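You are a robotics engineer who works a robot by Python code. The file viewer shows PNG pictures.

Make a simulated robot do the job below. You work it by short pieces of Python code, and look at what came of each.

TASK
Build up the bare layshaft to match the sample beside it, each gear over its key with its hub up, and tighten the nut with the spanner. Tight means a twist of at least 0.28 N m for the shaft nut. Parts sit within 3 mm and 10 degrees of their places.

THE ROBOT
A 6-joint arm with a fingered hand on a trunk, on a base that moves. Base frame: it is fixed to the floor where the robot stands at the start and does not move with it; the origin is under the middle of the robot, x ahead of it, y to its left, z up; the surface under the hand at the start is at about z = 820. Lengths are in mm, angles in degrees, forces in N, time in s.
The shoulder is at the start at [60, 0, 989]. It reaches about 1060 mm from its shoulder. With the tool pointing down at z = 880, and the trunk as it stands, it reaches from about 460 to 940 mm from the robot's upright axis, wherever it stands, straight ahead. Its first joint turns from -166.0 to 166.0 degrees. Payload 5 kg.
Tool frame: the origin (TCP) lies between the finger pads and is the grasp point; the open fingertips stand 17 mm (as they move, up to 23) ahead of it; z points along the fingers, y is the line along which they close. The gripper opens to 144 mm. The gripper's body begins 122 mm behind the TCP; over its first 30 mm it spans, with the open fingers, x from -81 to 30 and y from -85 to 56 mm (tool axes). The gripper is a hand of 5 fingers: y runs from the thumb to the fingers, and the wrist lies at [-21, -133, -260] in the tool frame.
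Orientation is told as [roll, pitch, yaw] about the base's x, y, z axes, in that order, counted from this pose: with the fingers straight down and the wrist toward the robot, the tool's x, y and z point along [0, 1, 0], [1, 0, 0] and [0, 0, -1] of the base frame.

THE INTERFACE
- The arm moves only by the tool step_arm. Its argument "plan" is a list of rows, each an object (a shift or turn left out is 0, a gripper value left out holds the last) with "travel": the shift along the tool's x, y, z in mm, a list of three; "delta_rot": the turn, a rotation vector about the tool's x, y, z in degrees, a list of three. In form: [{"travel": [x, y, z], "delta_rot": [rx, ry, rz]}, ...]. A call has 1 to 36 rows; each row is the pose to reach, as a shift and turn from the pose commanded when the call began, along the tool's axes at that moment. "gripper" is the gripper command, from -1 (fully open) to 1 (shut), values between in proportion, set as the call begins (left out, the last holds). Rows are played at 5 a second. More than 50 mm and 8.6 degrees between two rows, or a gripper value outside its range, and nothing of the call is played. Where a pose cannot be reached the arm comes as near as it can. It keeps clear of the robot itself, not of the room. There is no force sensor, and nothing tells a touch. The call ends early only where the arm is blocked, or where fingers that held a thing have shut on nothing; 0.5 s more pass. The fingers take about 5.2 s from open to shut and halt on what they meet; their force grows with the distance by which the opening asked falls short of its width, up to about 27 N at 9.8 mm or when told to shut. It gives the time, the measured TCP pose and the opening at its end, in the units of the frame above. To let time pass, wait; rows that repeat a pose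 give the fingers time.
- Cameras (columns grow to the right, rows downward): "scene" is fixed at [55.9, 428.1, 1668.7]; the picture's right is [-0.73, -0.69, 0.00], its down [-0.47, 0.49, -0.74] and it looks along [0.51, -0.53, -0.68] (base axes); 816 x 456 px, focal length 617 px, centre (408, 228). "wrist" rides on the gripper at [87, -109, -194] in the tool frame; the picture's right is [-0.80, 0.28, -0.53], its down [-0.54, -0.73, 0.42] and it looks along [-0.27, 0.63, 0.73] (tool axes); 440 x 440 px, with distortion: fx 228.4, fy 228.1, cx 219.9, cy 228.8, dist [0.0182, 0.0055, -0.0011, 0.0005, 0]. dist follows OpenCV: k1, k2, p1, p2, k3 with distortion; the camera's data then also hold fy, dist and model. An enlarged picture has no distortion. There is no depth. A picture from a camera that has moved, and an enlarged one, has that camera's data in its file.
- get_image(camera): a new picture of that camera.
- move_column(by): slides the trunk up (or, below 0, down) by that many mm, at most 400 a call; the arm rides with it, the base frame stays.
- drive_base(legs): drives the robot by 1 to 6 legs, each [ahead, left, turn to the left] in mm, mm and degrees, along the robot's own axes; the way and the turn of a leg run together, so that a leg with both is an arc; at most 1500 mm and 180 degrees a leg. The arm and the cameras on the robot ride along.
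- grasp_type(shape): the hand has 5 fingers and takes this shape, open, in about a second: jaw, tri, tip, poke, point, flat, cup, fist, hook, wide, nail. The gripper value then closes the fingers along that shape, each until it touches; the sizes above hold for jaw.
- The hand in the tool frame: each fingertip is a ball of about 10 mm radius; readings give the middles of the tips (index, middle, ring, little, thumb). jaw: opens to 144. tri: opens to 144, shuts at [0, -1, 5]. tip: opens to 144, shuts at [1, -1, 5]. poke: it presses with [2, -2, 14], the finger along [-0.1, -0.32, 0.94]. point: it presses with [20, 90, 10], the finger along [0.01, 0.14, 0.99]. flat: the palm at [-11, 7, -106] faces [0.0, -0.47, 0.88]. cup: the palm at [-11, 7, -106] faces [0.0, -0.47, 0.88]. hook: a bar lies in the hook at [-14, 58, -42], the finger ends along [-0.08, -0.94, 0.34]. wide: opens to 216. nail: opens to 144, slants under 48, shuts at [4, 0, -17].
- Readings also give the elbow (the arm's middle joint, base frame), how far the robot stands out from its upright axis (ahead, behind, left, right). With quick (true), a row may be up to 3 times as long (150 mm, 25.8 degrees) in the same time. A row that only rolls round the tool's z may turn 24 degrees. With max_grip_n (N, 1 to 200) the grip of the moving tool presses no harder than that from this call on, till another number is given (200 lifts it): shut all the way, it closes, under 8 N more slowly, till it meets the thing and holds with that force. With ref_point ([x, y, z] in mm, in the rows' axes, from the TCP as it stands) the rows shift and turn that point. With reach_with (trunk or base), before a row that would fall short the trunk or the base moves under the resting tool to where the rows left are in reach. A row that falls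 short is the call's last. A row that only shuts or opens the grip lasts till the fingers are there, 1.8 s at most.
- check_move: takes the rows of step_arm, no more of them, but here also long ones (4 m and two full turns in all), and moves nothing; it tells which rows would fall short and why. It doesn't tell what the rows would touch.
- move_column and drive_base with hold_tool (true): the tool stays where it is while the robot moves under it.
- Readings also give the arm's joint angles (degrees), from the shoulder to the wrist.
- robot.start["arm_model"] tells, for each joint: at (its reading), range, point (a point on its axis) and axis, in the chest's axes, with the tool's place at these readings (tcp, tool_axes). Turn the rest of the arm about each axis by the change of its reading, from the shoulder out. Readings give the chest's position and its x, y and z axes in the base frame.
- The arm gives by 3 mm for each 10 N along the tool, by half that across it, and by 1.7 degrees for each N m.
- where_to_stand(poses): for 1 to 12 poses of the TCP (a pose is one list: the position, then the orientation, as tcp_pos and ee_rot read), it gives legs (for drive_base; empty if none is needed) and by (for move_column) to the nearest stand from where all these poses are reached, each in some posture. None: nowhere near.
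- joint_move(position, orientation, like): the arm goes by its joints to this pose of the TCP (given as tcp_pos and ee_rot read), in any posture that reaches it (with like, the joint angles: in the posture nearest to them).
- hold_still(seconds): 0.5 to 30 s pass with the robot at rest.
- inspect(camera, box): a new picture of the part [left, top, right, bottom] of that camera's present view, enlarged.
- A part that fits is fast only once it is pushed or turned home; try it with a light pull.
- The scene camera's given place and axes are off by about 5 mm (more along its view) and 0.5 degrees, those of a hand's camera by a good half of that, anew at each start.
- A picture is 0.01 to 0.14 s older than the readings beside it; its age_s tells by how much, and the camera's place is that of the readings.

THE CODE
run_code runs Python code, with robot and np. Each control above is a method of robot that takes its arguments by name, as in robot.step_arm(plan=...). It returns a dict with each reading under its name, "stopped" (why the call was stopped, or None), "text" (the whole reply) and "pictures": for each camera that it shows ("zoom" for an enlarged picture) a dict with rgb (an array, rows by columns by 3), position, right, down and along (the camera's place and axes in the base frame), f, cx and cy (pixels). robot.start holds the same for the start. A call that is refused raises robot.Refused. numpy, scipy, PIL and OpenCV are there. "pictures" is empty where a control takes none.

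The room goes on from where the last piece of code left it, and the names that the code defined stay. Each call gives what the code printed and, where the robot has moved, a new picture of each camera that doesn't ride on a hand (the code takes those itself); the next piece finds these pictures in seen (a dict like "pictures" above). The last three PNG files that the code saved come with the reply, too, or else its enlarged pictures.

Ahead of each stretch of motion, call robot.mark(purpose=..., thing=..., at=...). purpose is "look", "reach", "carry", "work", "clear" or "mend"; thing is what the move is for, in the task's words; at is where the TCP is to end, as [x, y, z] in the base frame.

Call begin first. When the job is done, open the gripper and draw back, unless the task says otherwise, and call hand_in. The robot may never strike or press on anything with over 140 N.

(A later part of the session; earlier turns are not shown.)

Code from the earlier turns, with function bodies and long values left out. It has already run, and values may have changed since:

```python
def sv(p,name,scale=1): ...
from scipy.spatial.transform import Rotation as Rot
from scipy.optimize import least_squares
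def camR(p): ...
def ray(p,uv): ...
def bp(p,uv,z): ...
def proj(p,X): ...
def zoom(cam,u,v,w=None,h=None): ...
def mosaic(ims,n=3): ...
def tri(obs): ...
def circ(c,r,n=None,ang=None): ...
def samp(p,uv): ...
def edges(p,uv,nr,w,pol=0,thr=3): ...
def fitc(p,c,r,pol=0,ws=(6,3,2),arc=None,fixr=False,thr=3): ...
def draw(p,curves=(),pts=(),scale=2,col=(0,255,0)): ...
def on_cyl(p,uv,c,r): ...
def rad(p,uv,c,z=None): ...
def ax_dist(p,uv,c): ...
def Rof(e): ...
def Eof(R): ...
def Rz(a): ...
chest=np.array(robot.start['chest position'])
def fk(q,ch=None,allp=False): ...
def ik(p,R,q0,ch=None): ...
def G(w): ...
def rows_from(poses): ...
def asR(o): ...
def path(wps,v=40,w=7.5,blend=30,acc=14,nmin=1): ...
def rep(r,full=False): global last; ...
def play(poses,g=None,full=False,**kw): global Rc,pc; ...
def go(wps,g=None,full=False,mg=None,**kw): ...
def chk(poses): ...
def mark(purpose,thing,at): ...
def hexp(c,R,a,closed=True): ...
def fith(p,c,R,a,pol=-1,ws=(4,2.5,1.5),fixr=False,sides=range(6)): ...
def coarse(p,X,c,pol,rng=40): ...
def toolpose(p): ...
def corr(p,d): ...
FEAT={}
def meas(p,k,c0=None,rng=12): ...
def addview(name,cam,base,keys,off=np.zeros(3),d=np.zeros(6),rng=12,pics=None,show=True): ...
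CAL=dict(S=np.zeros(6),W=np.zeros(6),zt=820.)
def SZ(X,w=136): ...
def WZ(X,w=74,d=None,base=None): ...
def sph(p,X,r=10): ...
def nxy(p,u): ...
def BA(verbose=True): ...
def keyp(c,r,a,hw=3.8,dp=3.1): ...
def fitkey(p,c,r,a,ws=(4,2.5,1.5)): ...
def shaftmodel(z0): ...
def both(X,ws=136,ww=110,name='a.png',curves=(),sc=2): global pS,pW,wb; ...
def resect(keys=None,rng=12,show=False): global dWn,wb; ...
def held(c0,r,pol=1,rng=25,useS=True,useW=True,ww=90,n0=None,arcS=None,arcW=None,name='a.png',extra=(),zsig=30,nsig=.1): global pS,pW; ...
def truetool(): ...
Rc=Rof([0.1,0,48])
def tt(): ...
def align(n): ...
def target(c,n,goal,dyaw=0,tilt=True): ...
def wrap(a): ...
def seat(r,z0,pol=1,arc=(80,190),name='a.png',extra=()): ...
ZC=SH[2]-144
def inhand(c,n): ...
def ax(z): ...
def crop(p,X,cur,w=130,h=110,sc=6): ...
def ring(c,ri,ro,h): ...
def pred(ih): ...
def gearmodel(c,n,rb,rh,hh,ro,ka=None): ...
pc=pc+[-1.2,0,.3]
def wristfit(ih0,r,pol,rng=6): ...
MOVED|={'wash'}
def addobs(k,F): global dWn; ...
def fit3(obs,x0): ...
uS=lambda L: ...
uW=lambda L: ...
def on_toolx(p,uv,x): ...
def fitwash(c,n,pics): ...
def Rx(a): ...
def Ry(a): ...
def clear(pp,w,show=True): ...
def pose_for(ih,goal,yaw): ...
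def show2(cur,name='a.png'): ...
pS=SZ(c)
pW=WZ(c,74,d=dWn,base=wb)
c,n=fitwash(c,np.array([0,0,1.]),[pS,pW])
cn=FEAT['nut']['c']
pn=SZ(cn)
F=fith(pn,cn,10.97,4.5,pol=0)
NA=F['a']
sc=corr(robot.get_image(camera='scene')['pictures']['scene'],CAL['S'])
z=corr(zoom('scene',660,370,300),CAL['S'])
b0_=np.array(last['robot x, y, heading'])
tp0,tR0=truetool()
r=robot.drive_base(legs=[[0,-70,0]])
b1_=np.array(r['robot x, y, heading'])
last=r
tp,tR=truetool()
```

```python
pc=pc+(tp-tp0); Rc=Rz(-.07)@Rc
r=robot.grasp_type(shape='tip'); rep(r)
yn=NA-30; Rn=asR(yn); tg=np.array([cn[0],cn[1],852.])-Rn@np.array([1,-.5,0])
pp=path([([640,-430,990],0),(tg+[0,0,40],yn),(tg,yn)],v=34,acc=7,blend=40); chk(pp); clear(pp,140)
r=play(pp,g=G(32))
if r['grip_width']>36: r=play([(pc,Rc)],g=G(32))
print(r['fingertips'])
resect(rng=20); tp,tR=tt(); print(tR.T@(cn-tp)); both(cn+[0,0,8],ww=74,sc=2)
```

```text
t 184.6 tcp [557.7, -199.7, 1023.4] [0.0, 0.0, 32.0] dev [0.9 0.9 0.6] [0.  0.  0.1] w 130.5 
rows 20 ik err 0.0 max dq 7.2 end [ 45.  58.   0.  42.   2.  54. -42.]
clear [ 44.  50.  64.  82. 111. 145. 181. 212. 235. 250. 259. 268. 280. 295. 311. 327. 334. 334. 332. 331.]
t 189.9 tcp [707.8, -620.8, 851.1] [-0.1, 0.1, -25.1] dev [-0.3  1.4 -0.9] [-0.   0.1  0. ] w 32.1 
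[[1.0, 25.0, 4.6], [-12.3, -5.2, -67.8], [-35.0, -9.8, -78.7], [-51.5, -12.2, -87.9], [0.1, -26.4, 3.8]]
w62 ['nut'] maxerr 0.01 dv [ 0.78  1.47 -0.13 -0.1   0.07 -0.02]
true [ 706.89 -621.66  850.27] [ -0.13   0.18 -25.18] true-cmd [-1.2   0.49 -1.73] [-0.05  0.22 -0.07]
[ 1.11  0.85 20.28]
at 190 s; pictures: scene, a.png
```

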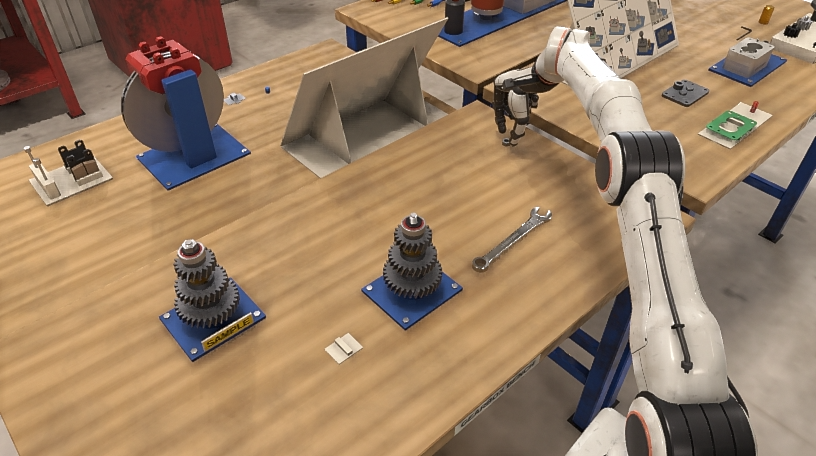

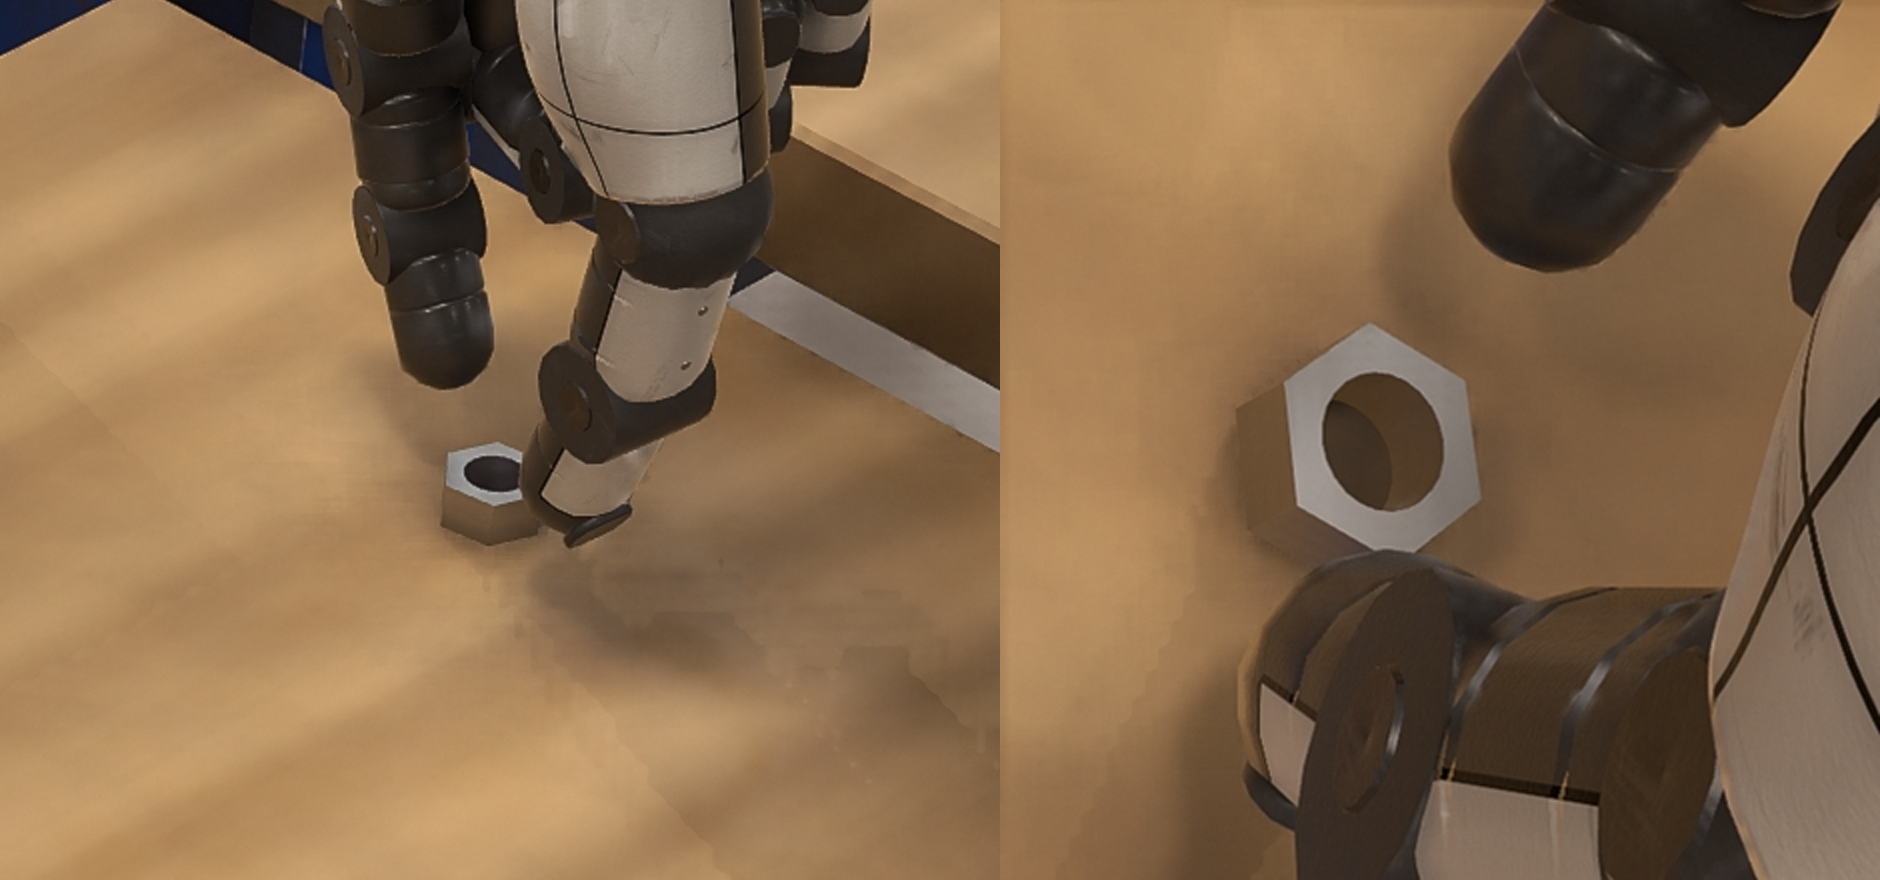

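```python
p1=pc+Rc@np.array([.4,.8,0]); p1[2]=836.3
r=go([(p1,None)],v=5,acc=2)
resect(rng=20); tp,tR=tt(); print(tR.T@(cn-tp))
r=play([(pc,Rc)]*2,g=1,max_grip_n=5); print(r['fingertips']); MOVED|={'nut'}
resect(); both(cn,ww=74,sc=2)
```

```text
t 191.4 tcp [709.0, -621.3, 838.5] [-0.1, 0.0, -25.1] dev [0.  0.8 2.2] [-0.1  0.   0. ] w 32.4 
w63 ['nut'] maxerr 0.01 dv [-0.09  1.19 -0.15 -0.09 -0.01 -0.  ]
true [ 707.6  -621.82  837.58] [ -0.07   0.2  -25.19] true-cmd [-1.38  0.31  1.28] [ 0.03  0.21 -0.08]
[0.92 0.11 7.59]
t 193.3 tcp [709.1, -621.3, 838.8] [-0.1, 0.0, -25.1] dev [0.1 0.8 2.5] [-0.1  0.   0. ] w 16.1 
[[1.2, 16.7, 6.0], [-12.1, -6.1, -75.5], [-35.1, -8.7, -87.3], [-50.3, -10.3, -96.0], [-0.5, -17.4, 4.4]]
no features
at 193 s; pictures: scene, a.png
```

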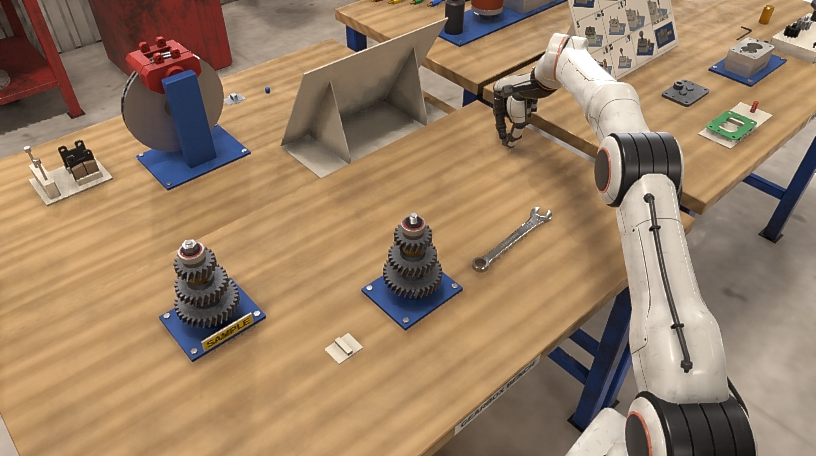

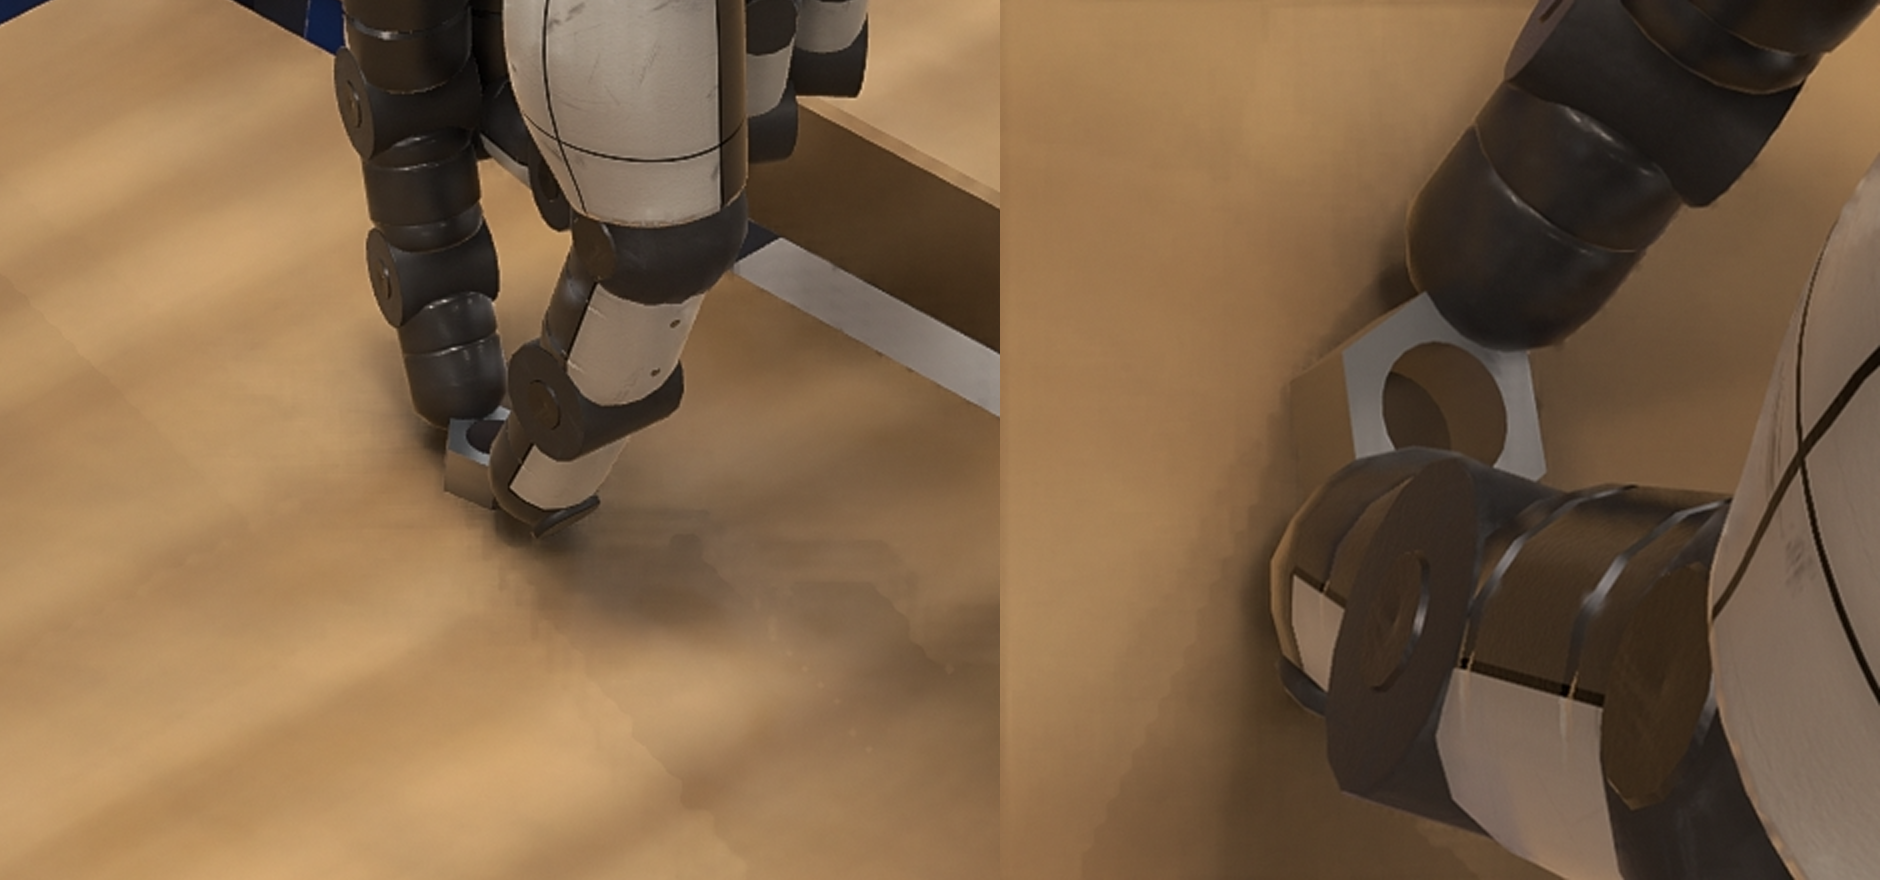

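```python
v0=wristfit(np.array([.8,0,7.7]),6.15,1)
mark('carry','nut',ax(1019))
r=go([(pc+[0,0,11],None)],v=3,acc=1); print(r['fingertips'])
resect(); v1=wristfit(np.array([.8,0,7.7]),6.15,1); both(cn+[0,0,8],ww=74,sc=2)
```

```text
wristfit [0.94 0.85 7.7 ] 6.3 87
t 195.2 tcp [709.5, -620.9, 847.7] [-0.1, 0.2, -25.1] dev [0.5 1.2 0.4] [-0.   0.2  0. ] w 0.0 STOP stopped in row 7: the held thing left the tool; the commanded pose is now the measured one
clock: 195.2
tcp_pos: [709.5, -620.9, 847.7]
ee_rot: [-0.1, 0.2, -25.1]
grip_width: 0.0
shape: tip
fingertips: [[2.4, 10.5, 6.8], [-12.5, -5.1, -66.9], [-35.2, -10.0, -79.6], [-50.2, -12.1, -88.1], [0.3, -9.7, 5.1]]
joint angles: [44.8, 57.8, 0.0, 42.4, 2.2, 53.2, -41.6]
elbow: [287.6, -291.1, 1142.7]
joints allow a turn about the tool's z of: [60.0, -10.0]
trunk travel left (down, up): [-398.0, 192.0]
robot x, y, heading: [1.7, -66.9, -0.0]
stands out: [772.0, 319.0, 319.0, 647.0]
chest position: [0.4, -68.8, 989.5]
chest axes: [[1.0, -0.0001, -0.0013], [0.0001, 1.0, 0.0013], [0.0013, -0.0013, 1.0]]
stopped in row 7: the held thing left the tool; the commanded pose is now the measured one
[[2.4, 10.5, 6.8], [-12.5, -5.1, -66.9], [-35.2, -10.0, -79.6], [-50.2, -12.1, -88.1], [0.3, -9.7, 5.1]]
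no features
wristfit [ 1.76 -0.34  7.7 ] 6.26 17
at 195 s; pictures: scene, a.png
```

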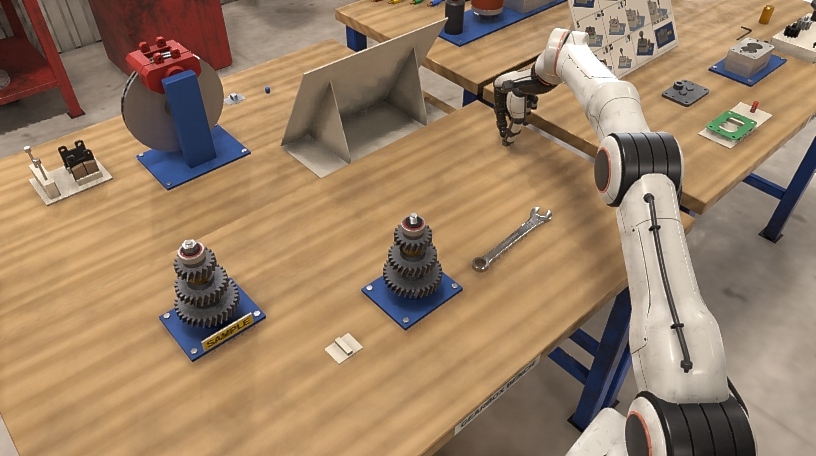

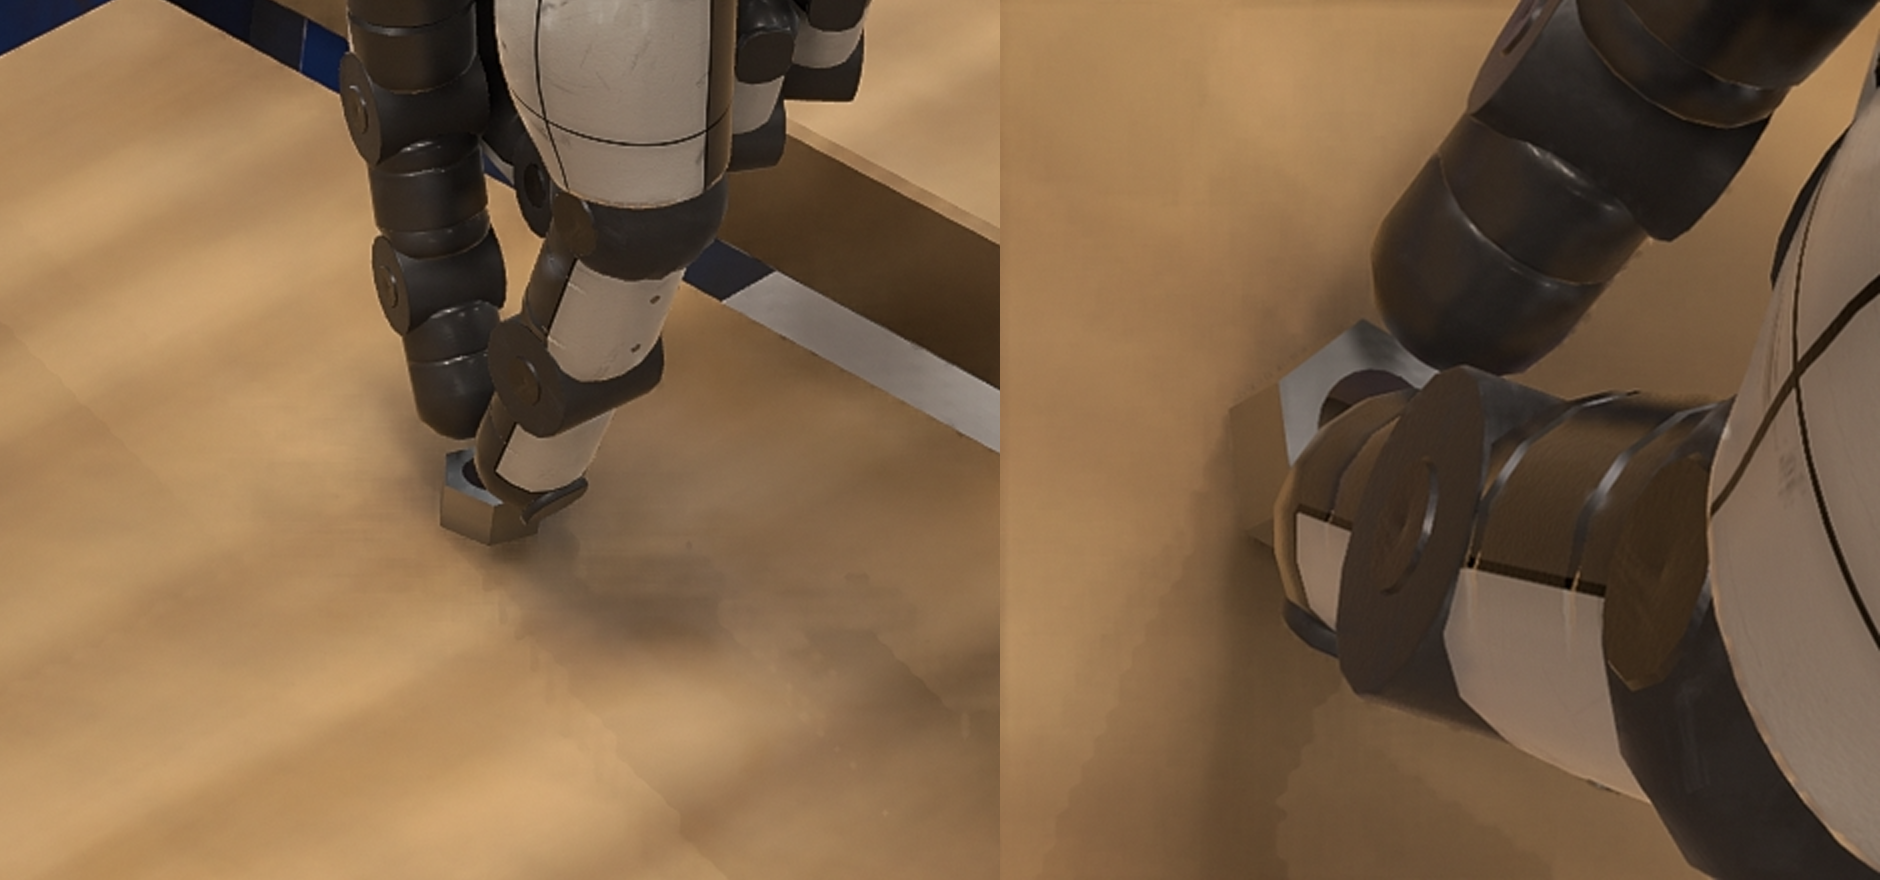

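```python
pc=pc+[-1.0,.3,-1.2]; mark('mend','nut',[cn[0],cn[1],815]); MOVED-={'nut'}
r=robot.grasp_type(shape='nail'); rep(r)
Rn=asR(yn)@Rx(2.5); tg=np.array([cn[0],cn[1],0])-Rn@np.array([3.4,0.3,-15]); tg[2]=828
pp=path([(tg+[0,0,19],Rn)],v=3,w=.5,acc=1,nmin=12)
r=play(pp,g=G(29),max_grip_n=200)
if r['grip_width']>33: r=play([(pc,Rc)],g=G(29))
r=go([(tg-[0,0,7],Rn)],v=9,acc=3); print(r['fingertips'])
resect(rng=20,show=True); tp,tR=tt(); print(tR.T@(cn-tp)); both(cn+[0,0,3],ww=74,sc=2)
```

```text
t 196.1 tcp [709.5, -620.8, 847.8] [-0.1, 0.2, -25.1] dev [1.5 1.  1.7] [-0.   0.2  0. ] w 132.7 
t 200.8 tcp [707.5, -624.6, 849.1] [-0.1, 2.9, -25.1] dev [ 1.7 -0.9  2.1] [0.1 0.4 0. ] w 28.3 
t 202.5 tcp [707.4, -623.0, 821.9] [-0.1, 2.9, -25.1] dev [1.6 0.7 0.9] [0.1 0.4 0. ] w 28.3 
[[2.6, 25.7, -16.3], [-11.6, -5.7, -66.9], [-35.3, -10.2, -78.1], [-52.1, -12.0, -87.8], [2.4, -26.1, -17.8]]
w66 nut [ 710.49 -619.73  829.98] 6.28 120 0.022 0 
w66 ['nut'] maxerr 0.01 dv [ 0.97  2.08 -0.14 -0.09  0.07 -0.01]
true [ 705.6  -624.05  820.93] [ -0.06   2.8  -25.27] true-cmd [-0.15 -0.34 -0.07] [ 0.07  0.3  -0.15]
[ 3.77  0.49 -9.09]
at 202 s; pictures: scene, a.png
```

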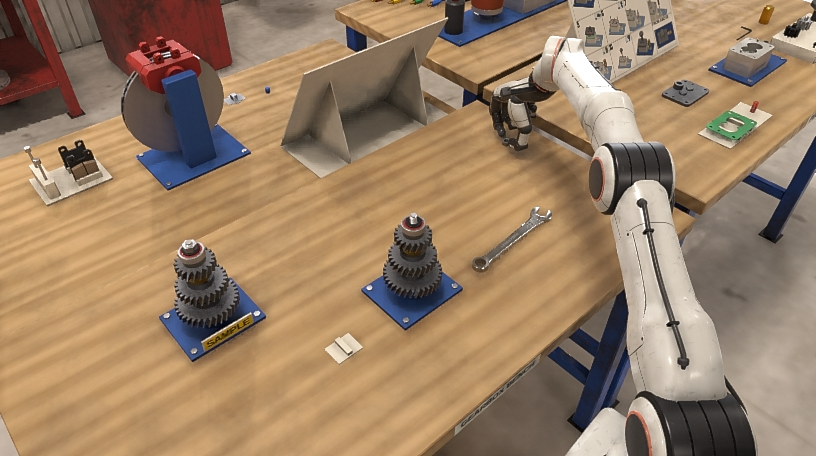

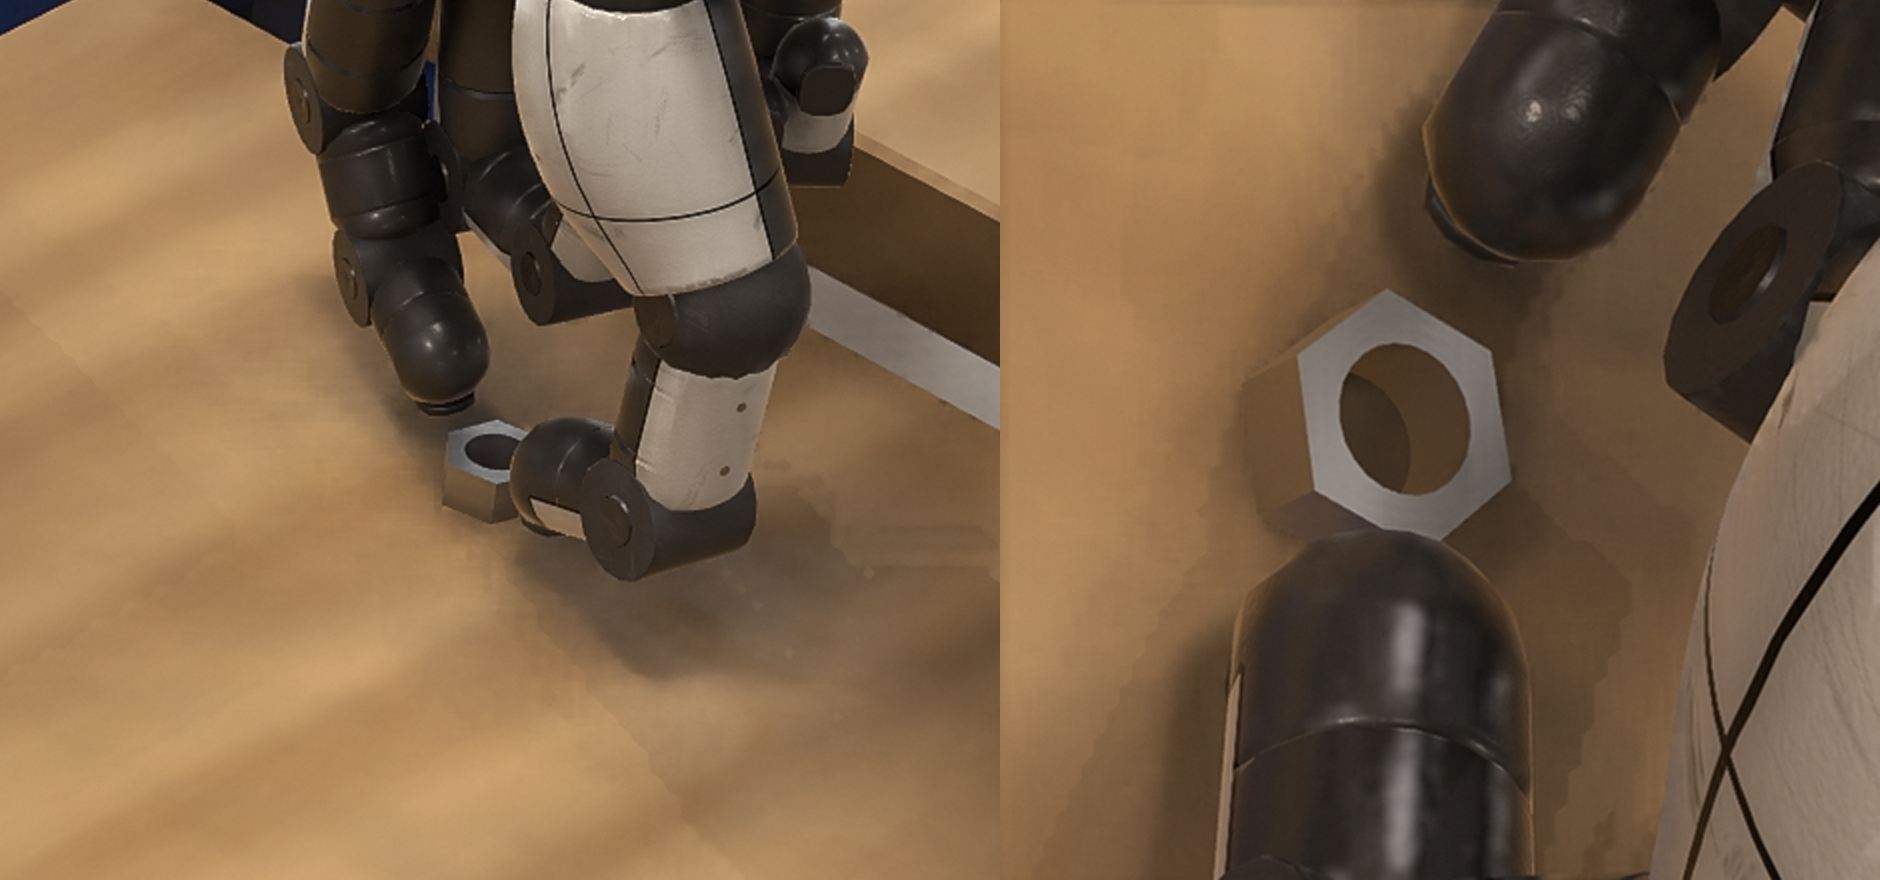

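```python
X,e=tri([(pS,uS((448,409))),(pW,uW((1470,245)))]); print('index nail',tR.T@(X-tp),X[2],e[0])
X,e=tri([(pS,uS((441,355))),(pW,uW((1537,145)))]); print('index ball',tR.T@(X-tp),X[2],e[0])
p1=pc+Rc@np.array([.6,.3,0]); p1[2]=813.8
r=go([(p1,None)],v=3,acc=1.5); print(r['fingertips'])
resect(rng=20); tp,tR=tt(); print(tR.T@(cn-tp))
r=play([(pc,Rc)]*2,g=1,max_grip_n=5); print(r['fingertips']); MOVED|={'nut'}
resect(); both(cn,ww=74,sc=2); v0=wristfit(np.array([3.2,0,-15]),6.2,1)
```

```text
index nail [ 4.11 21.11 -7.3 ] 827.1897825511962 [ 0.41  0.3  -0.05]
index ball [  4.67  26.62 -16.8 ] 836.4055182976754 [ 1.17  0.81 -0.07]
t 203.7 tcp [707.7, -622.9, 815.7] [-0.1, 2.8, -25.1] dev [1.4 0.4 1.9] [0.  0.3 0. ] w 28.3 
[[2.6, 25.7, -16.3], [-11.6, -5.7, -66.9], [-35.3, -10.2, -78.1], [-52.1, -12.0, -87.8], [2.4, -26.1, -17.8]]
w67 ['nut'] maxerr 0.01 dv [ 0.49  0.71 -0.11 -0.06  0.04 -0.01]
true [ 706.36 -623.64  814.79] [ -0.04   2.78 -25.22] true-cmd [ 0.08 -0.35  0.99] [ 0.08  0.27 -0.11]
[  3.07  -0.31 -15.2 ]
t 205.4 tcp [707.6, -623.3, 814.9] [-0.1, 2.9, -25.1] dev [ 1.3 -0.   1.1] [0.1 0.4 0. ] w 16.1 
[[5.1, 16.3, -16.6], [-12.0, -6.0, -75.4], [-35.2, -10.2, -86.0], [-50.4, -9.4, -95.6], [2.7, -18.6, -18.4]]
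no features
wristfit [  3.26   0.41 -15.02] 6.35 93
at 205 s; pictures: scene, a.png
```

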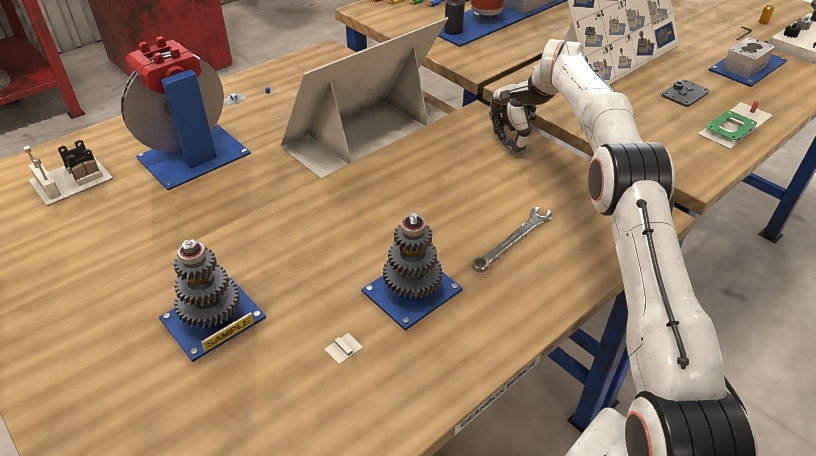

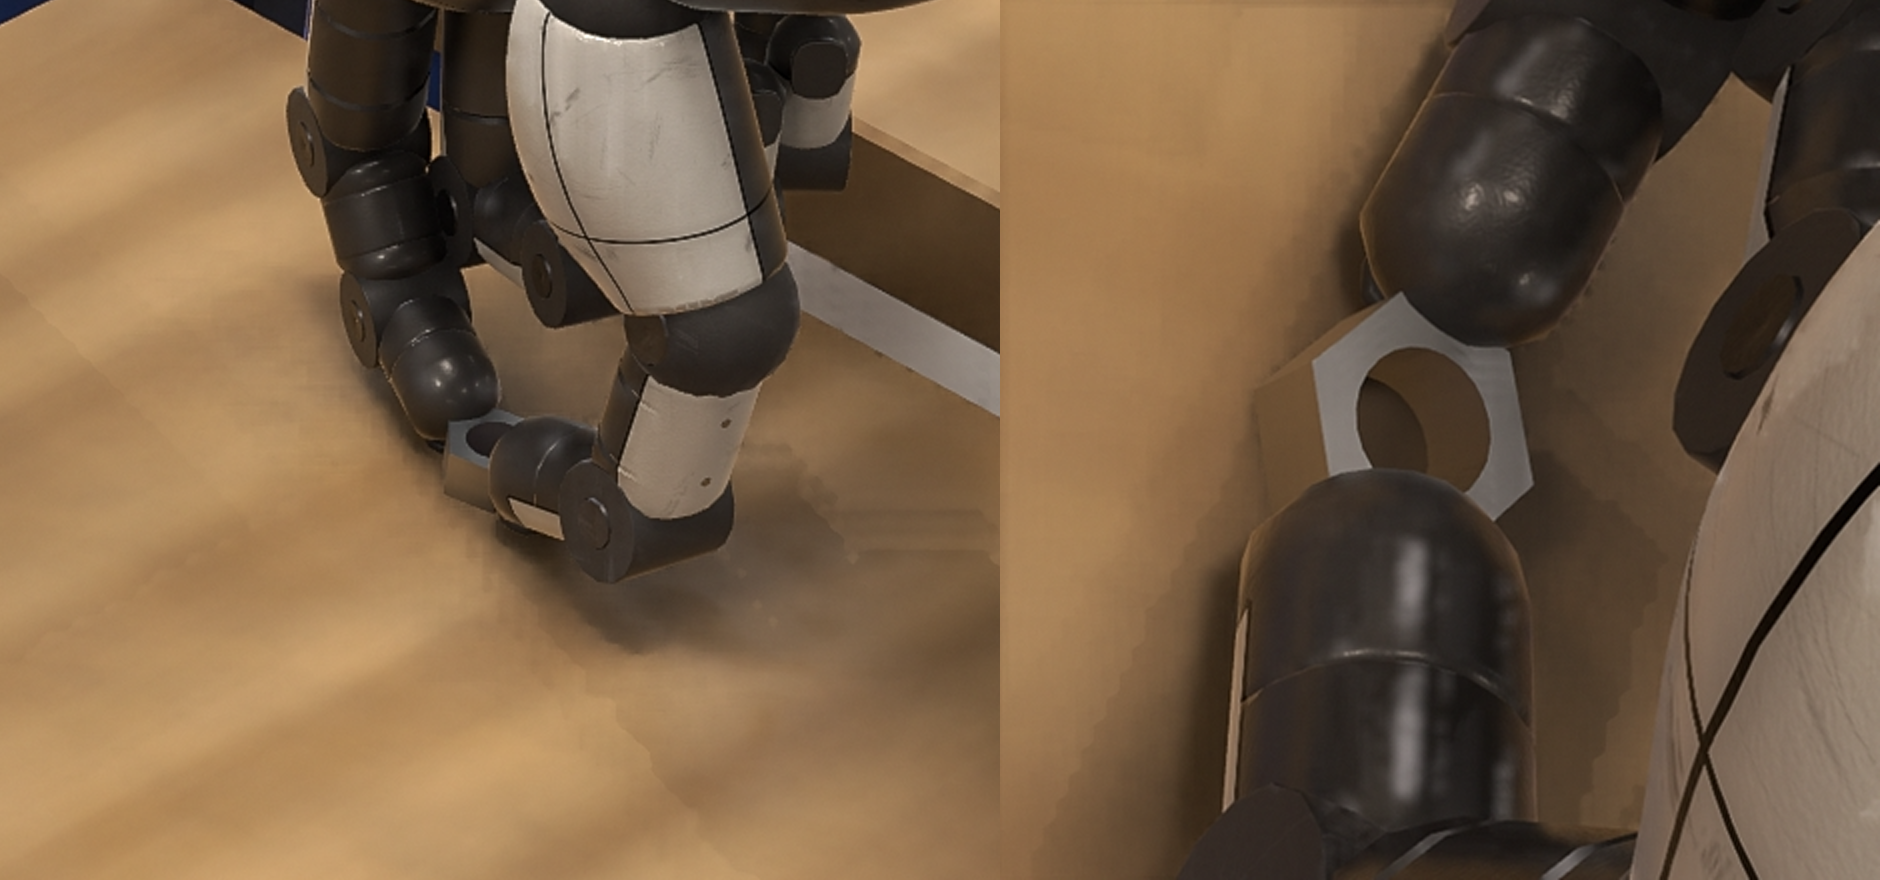

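```python
mark('carry','nut',ax(1000))
r=go([(pc+[0,0,12],None)],v=4,acc=1.5); print(r['fingertips'])
resect(); v1=wristfit(np.array([3.2,0,-15]),6.2,1); both(cn+[0,0,10],ww=74,sc=2)
```

```text
t 207.1 tcp [707.6, -621.4, 826.5] [-0.1, 2.9, -25.2] dev [1.3 1.9 0.7] [ 0.1  0.4 -0.1] w 15.6 
[[5.1, 16.3, -16.6], [-12.5, -3.8, -81.0], [-35.8, -8.3, -90.6], [-51.3, -8.5, -97.2], [4.1, -17.9, -17.9]]
no features
wristfit [  4.64  -0.85 -14.96] 6.09 58
at 207 s; pictures: scene, a.png
```

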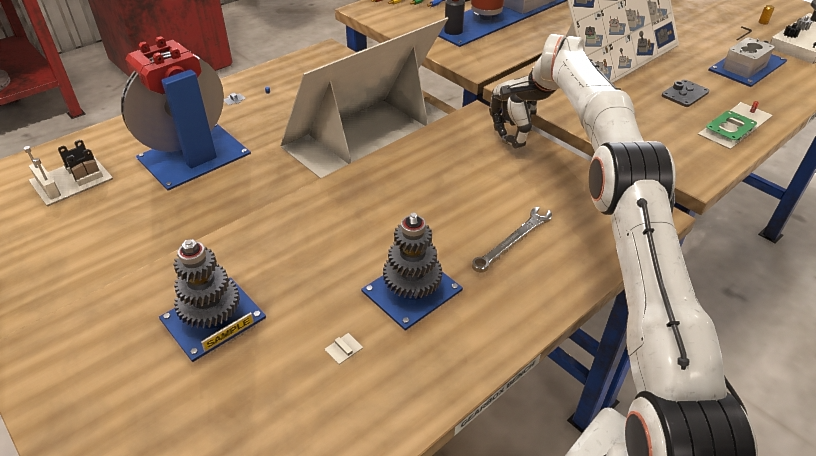

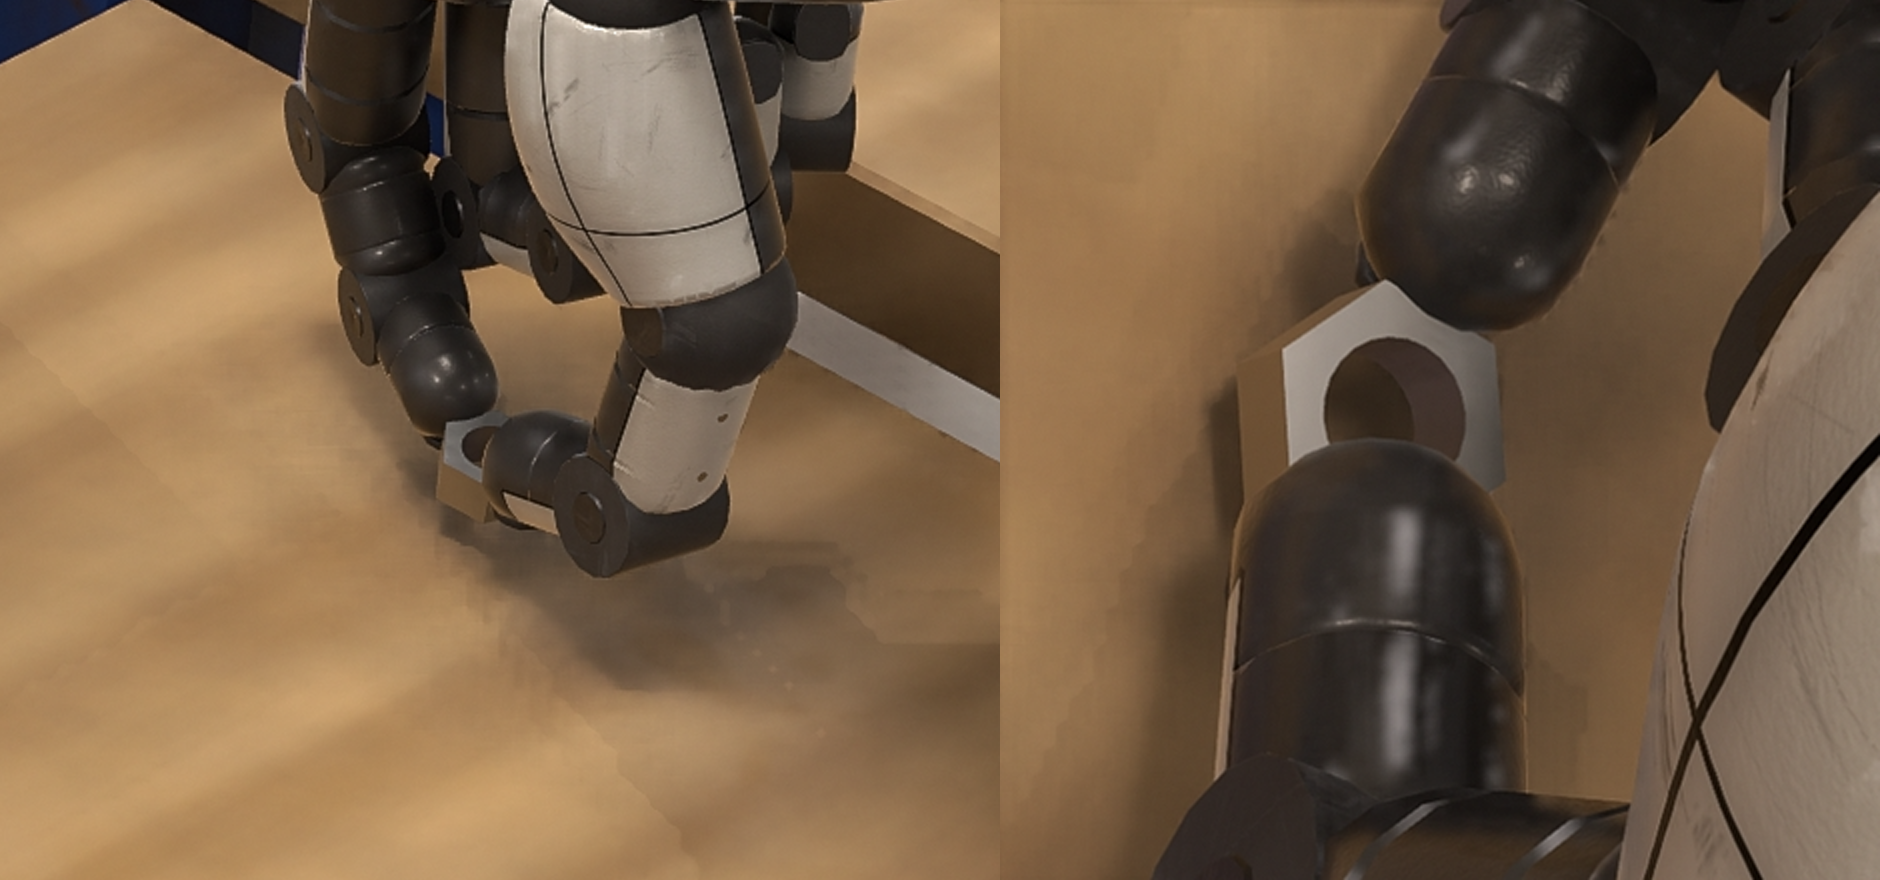

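```python
def nutmodel(c,R):
    V=hexp([0,0,0],10.97,0); L=[c+V@R.T,c+(V-[0,0,10])@R.T,c+circ([0,0,0],6.2)@R.T]
    return L+[c+np.array([v,v-[0,0,10]])@R.T for v in V[:6]]
def occl(p,X,tips):
    # hidden behind a fingertip capsule?
    o=p['position']; d=X-o; L=np.linalg.norm(d,axis=1); d=d/L[:,None]; bad=np.zeros(len(X),bool)
    for t,r_ in tips:
        s=d@(t-o); bad|=(np.linalg.norm(o+d*s[:,None]-t,axis=1)<r_)&(s-r_<L)
    return bad
def tipballs():
    tp,tR=truetool(); T=np.array(last['fingertips']); out=[]; sl=np.radians(63 if last['shape']=='nail' else 35)
    for i,sg,r_ in ((0,1,10.3),(4,-1,12.3)):
        for k in (0,8,16,24,32): out.append((tp+tR@(T[i]+k*np.array([0,sg*np.sin(sl),-np.cos(sl)])),r_+(4 if k>20 else 0)))
    return out
def fitnut(c,R,pics,ws=(8,5,3,2),bore=True,zsig=1e3,tips=None):
    tips=tipballs() if tips is None else tips; V=hexp([0,0,0],10.97,0); t=np.linspace(.1,.9,14)[:,None]; c=np.array(c,float); z0=c[2]
    for w in ws:
        obs=[]
        for p in pics:
            v=R.T@(p['position']-c); vis=[(V[i]+V[i+1])@(v-V[i])>0.12*19*np.linalg.norm(v) for i in range(6)]; segs=[(V[i],V[i+1]) for i in range(6)]
            segs+=[(V[i]-[0,0,10],V[i+1]-[0,0,10]) for i in range(6) if vis[i]]+[(V[i],V[i]-[0,0,10]) for i in range(6) if vis[i] or vis[i-1]]
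            X=np.vstack([a*(1-t)+b*t for a,b in segs]); T=np.vstack([np.tile(b-a,(14,1)) for a,b in segs])
            if bore: C=circ([0,0,0],6.2)[::3]; X=np.vstack([X,C]); T=np.vstack([T,np.cross([0,0,1],C)])
            k=~occl(p,c+X@R.T,tips); X,T=X[k],T[k]
            if len(X)<2: continue
            uv=proj(p,c+X@R.T); tt_=proj(p,c+(X+T*1e-3)@R.T)-uv; tt_/=np.linalg.norm(tt_,axis=1)[:,None]; nr=np.c_[tt_[:,1],-tt_[:,0]]
            mm=np.linalg.norm(v)/p['f']; e,ok=edges(p,uv,nr,max(w*.16/mm,1.5),0,thr=5); obs.append((p,X[ok],e[ok],nr[ok],mm))
        def f(x):
            R2=Rot.from_rotvec(x[3:]).as_matrix()@R
            return np.concatenate([((proj(p,c+x[:3]+X@R2.T)-e)*nr).sum(1)*mm for p,X,e,nr,mm in obs if len(X)>1]+[[(c[2]+x[2]-z0)/zsig*.1]])
        s=least_squares(f,np.zeros(6),loss='soft_l1',f_scale=.08,x_scale=[1,1,1,.1,.1,.1]); c=c+s.x[:3]; R=Rot.from_rotvec(s.x[3:]).as_matrix()@R
    tp,tR=truetool(); print('nut',c,'tilt',np.degrees(np.arcsin(R[:2,2])),'ang',round(np.degrees(np.arctan2(R[1,0],R[0,0])),1),'n',[len(o[1]) for o in obs],'med',np.median(np.abs(s.fun)).round(3),'| tool',tR.T@(c-tp),np.degrees(np.arcsin((tR.T@R[:,2])[:2])))
    return c,R
def nutinit(obs,c,R):
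    def f(x):
        R2=Rot.from_rotvec(x[3:]).as_matrix()@R
        return np.r_[np.concatenate([proj(p,c+x[:3]+R2@X)-u for p,X,u in obs]),x[:3]*.5]
    s=least_squares(f,np.zeros(6)); return c+s.x[:3],Rot.from_rotvec(s.x[3:]).as_matrix()@R
tp,tR=truetool(); c0=tp+tR@np.array([4,0,-14]); V=hexp([0,0,0],10.97,0); Rn0=Rz(NA); print(proj(pW,c0+V@Rn0.T)*2+[1000,0])
c,Rnut=nutinit([(pW,V[0],uW((1385,279))),(pW,V[1],uW((1282,349))),(pW,V[5],uW((1495,346))),(pW,V[4],uW((1506,480))),(pW,V[1]-[0,0,10],uW((1237,365)))],c0,Rn0)
c,Rnut=fitnut(c,Rnut,[pW],zsig=.3); nih=(tR.T@(c-tp),tR.T@Rnut); A=draw(pW,nutmodel(c,Rnut))
r=go([([650,-440,850],asR(-8)@Rx(2.5))],v=26,acc=4); print(r['fingertips'])
resect(); tp,tR=truetool(); c=tp+tR@nih[0]; pW=WZ(c,74,d=dWn,base=wb); c,Rnut=fitnut(c,tR@nih[1],[pW],zsig=.3)
sv(np.hstack([A,draw(pW,nutmodel(c,Rnut))]),'a.png')
```

```text
[[1386.16  276.82]
 [1294.49  341.73]
 [1311.26  479.41]
 [1422.74  545.91]
 [1510.79  474.17]
 [1491.15  342.7 ]
 [1386.16  276.82]]
nut [ 710.25 -617.72  838.71] tilt [-8.21  7.1 ] ang 5.5 n [63] med 0.018 | tool [  4.45  -0.74 -13.72] [  2.99 -13.3 ]
t 210.9 tcp [651.7, -439.8, 851.3] [0.0, 2.6, -8.0] dev [1.7 0.2 1.3] [0.  0.1 0. ] w 15.6 
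[[5.1, 16.3, -16.6], [-12.5, -3.8, -81.0], [-35.8, -8.3, -90.6], [-51.3, -8.5, -97.2], [4.1, -17.9, -17.9]]
no features
nut [ 652.08 -434.68  864.28] tilt [-10.15   4.57] ang 22.7 n [72] med 0.017 | tool [  4.47  -0.72 -13.68] [  3.38 -13.35]
at 211 s; pictures: scene, a.png
```

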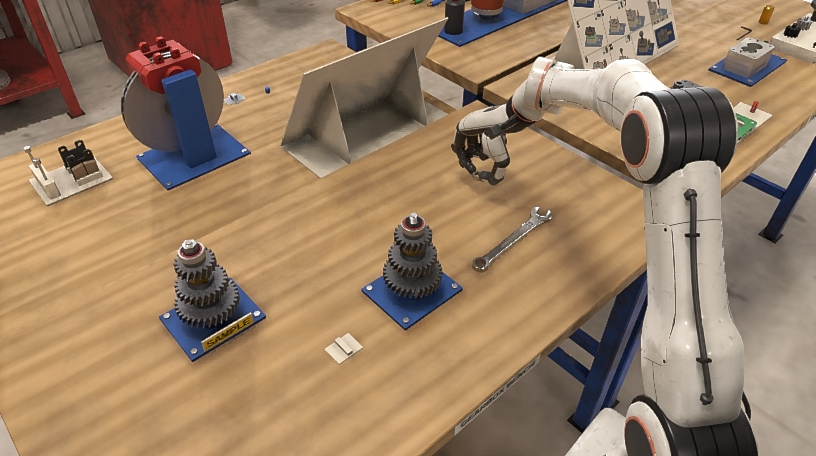

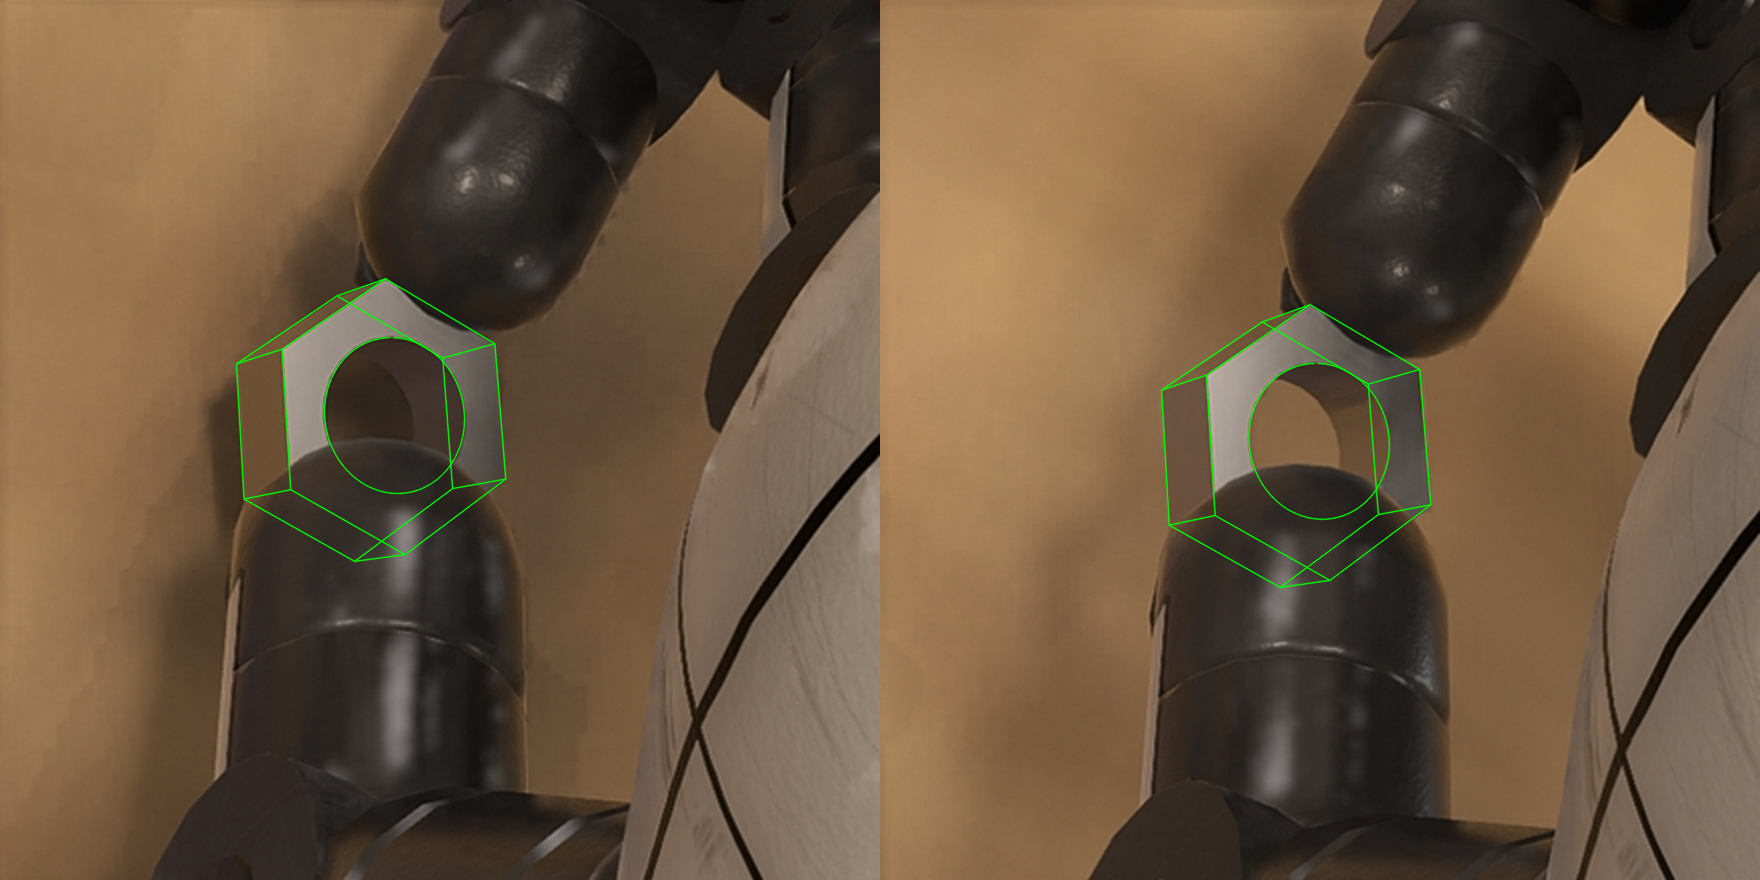

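```python
nih=(tR.T@(c-tp),tR.T@Rnut); ih=(nih[0],nih[1][:,2]); ch=np.array(last['chest position'])
Rl=align(asR(0)@ih[1])@asR(0)
def yawscan(Rl,pt,z,q0,show=True):
    out=[]
    for sg in (1,-1):
        q=np.array(q0,float)
        for y in range(0,360,10):
            R=Rz(sg*y)@Rl; q2,e=ik(ax(z)-R@pt,R,q,ch)
            if e>1: break
            if show and y%30==0: print(sg*y,q2.round(0),np.abs(q2-q).max().round(0))
            q=q2; lastok=sg*y
        out.append(lastok)
    print(out)
yawscan(Rl,ih[0],1012,[15,-8,0,110,6,55,-40])
```

```text
0 [ 14.  -2.   0. 106.  -7.  63. -34.] 13.0
30 [ 16.   4.   0. 100.   1.  75. -74.] 12.0
60 [  16.   11.    0.   91.   -2.   91. -108.] 11.0
90 [  14.   17.    0.   83.  -12.  108. -139.] 11.0
120 [  10.   21.    0.   77.  -26.  123. -172.] 11.0
0 [ 14.  -2.   0. 106.  -7.  63. -34.] 13.0
-30 [  8.  -5.   0. 109. -24.  61.  10.] 14.0
-60 [  3.  -3.   0. 108. -41.  72.  46.] 11.0
-90 [ -1.   1.   0. 103. -51.  89.  73.] 8.0
-120 [ -3.   8.   0.  95. -55. 106.  93.] 6.0
-150 [ -1.  15.   0.  86. -56. 122. 111.] 6.0
-180 [  2.  20.   0.  80. -52. 131. 131.] 7.0
-210 [  6.  22.   0.  76. -41. 132. 157.] 9.0
[120, -220]
at 211 s; pictures: none, as the robot has not moved
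```

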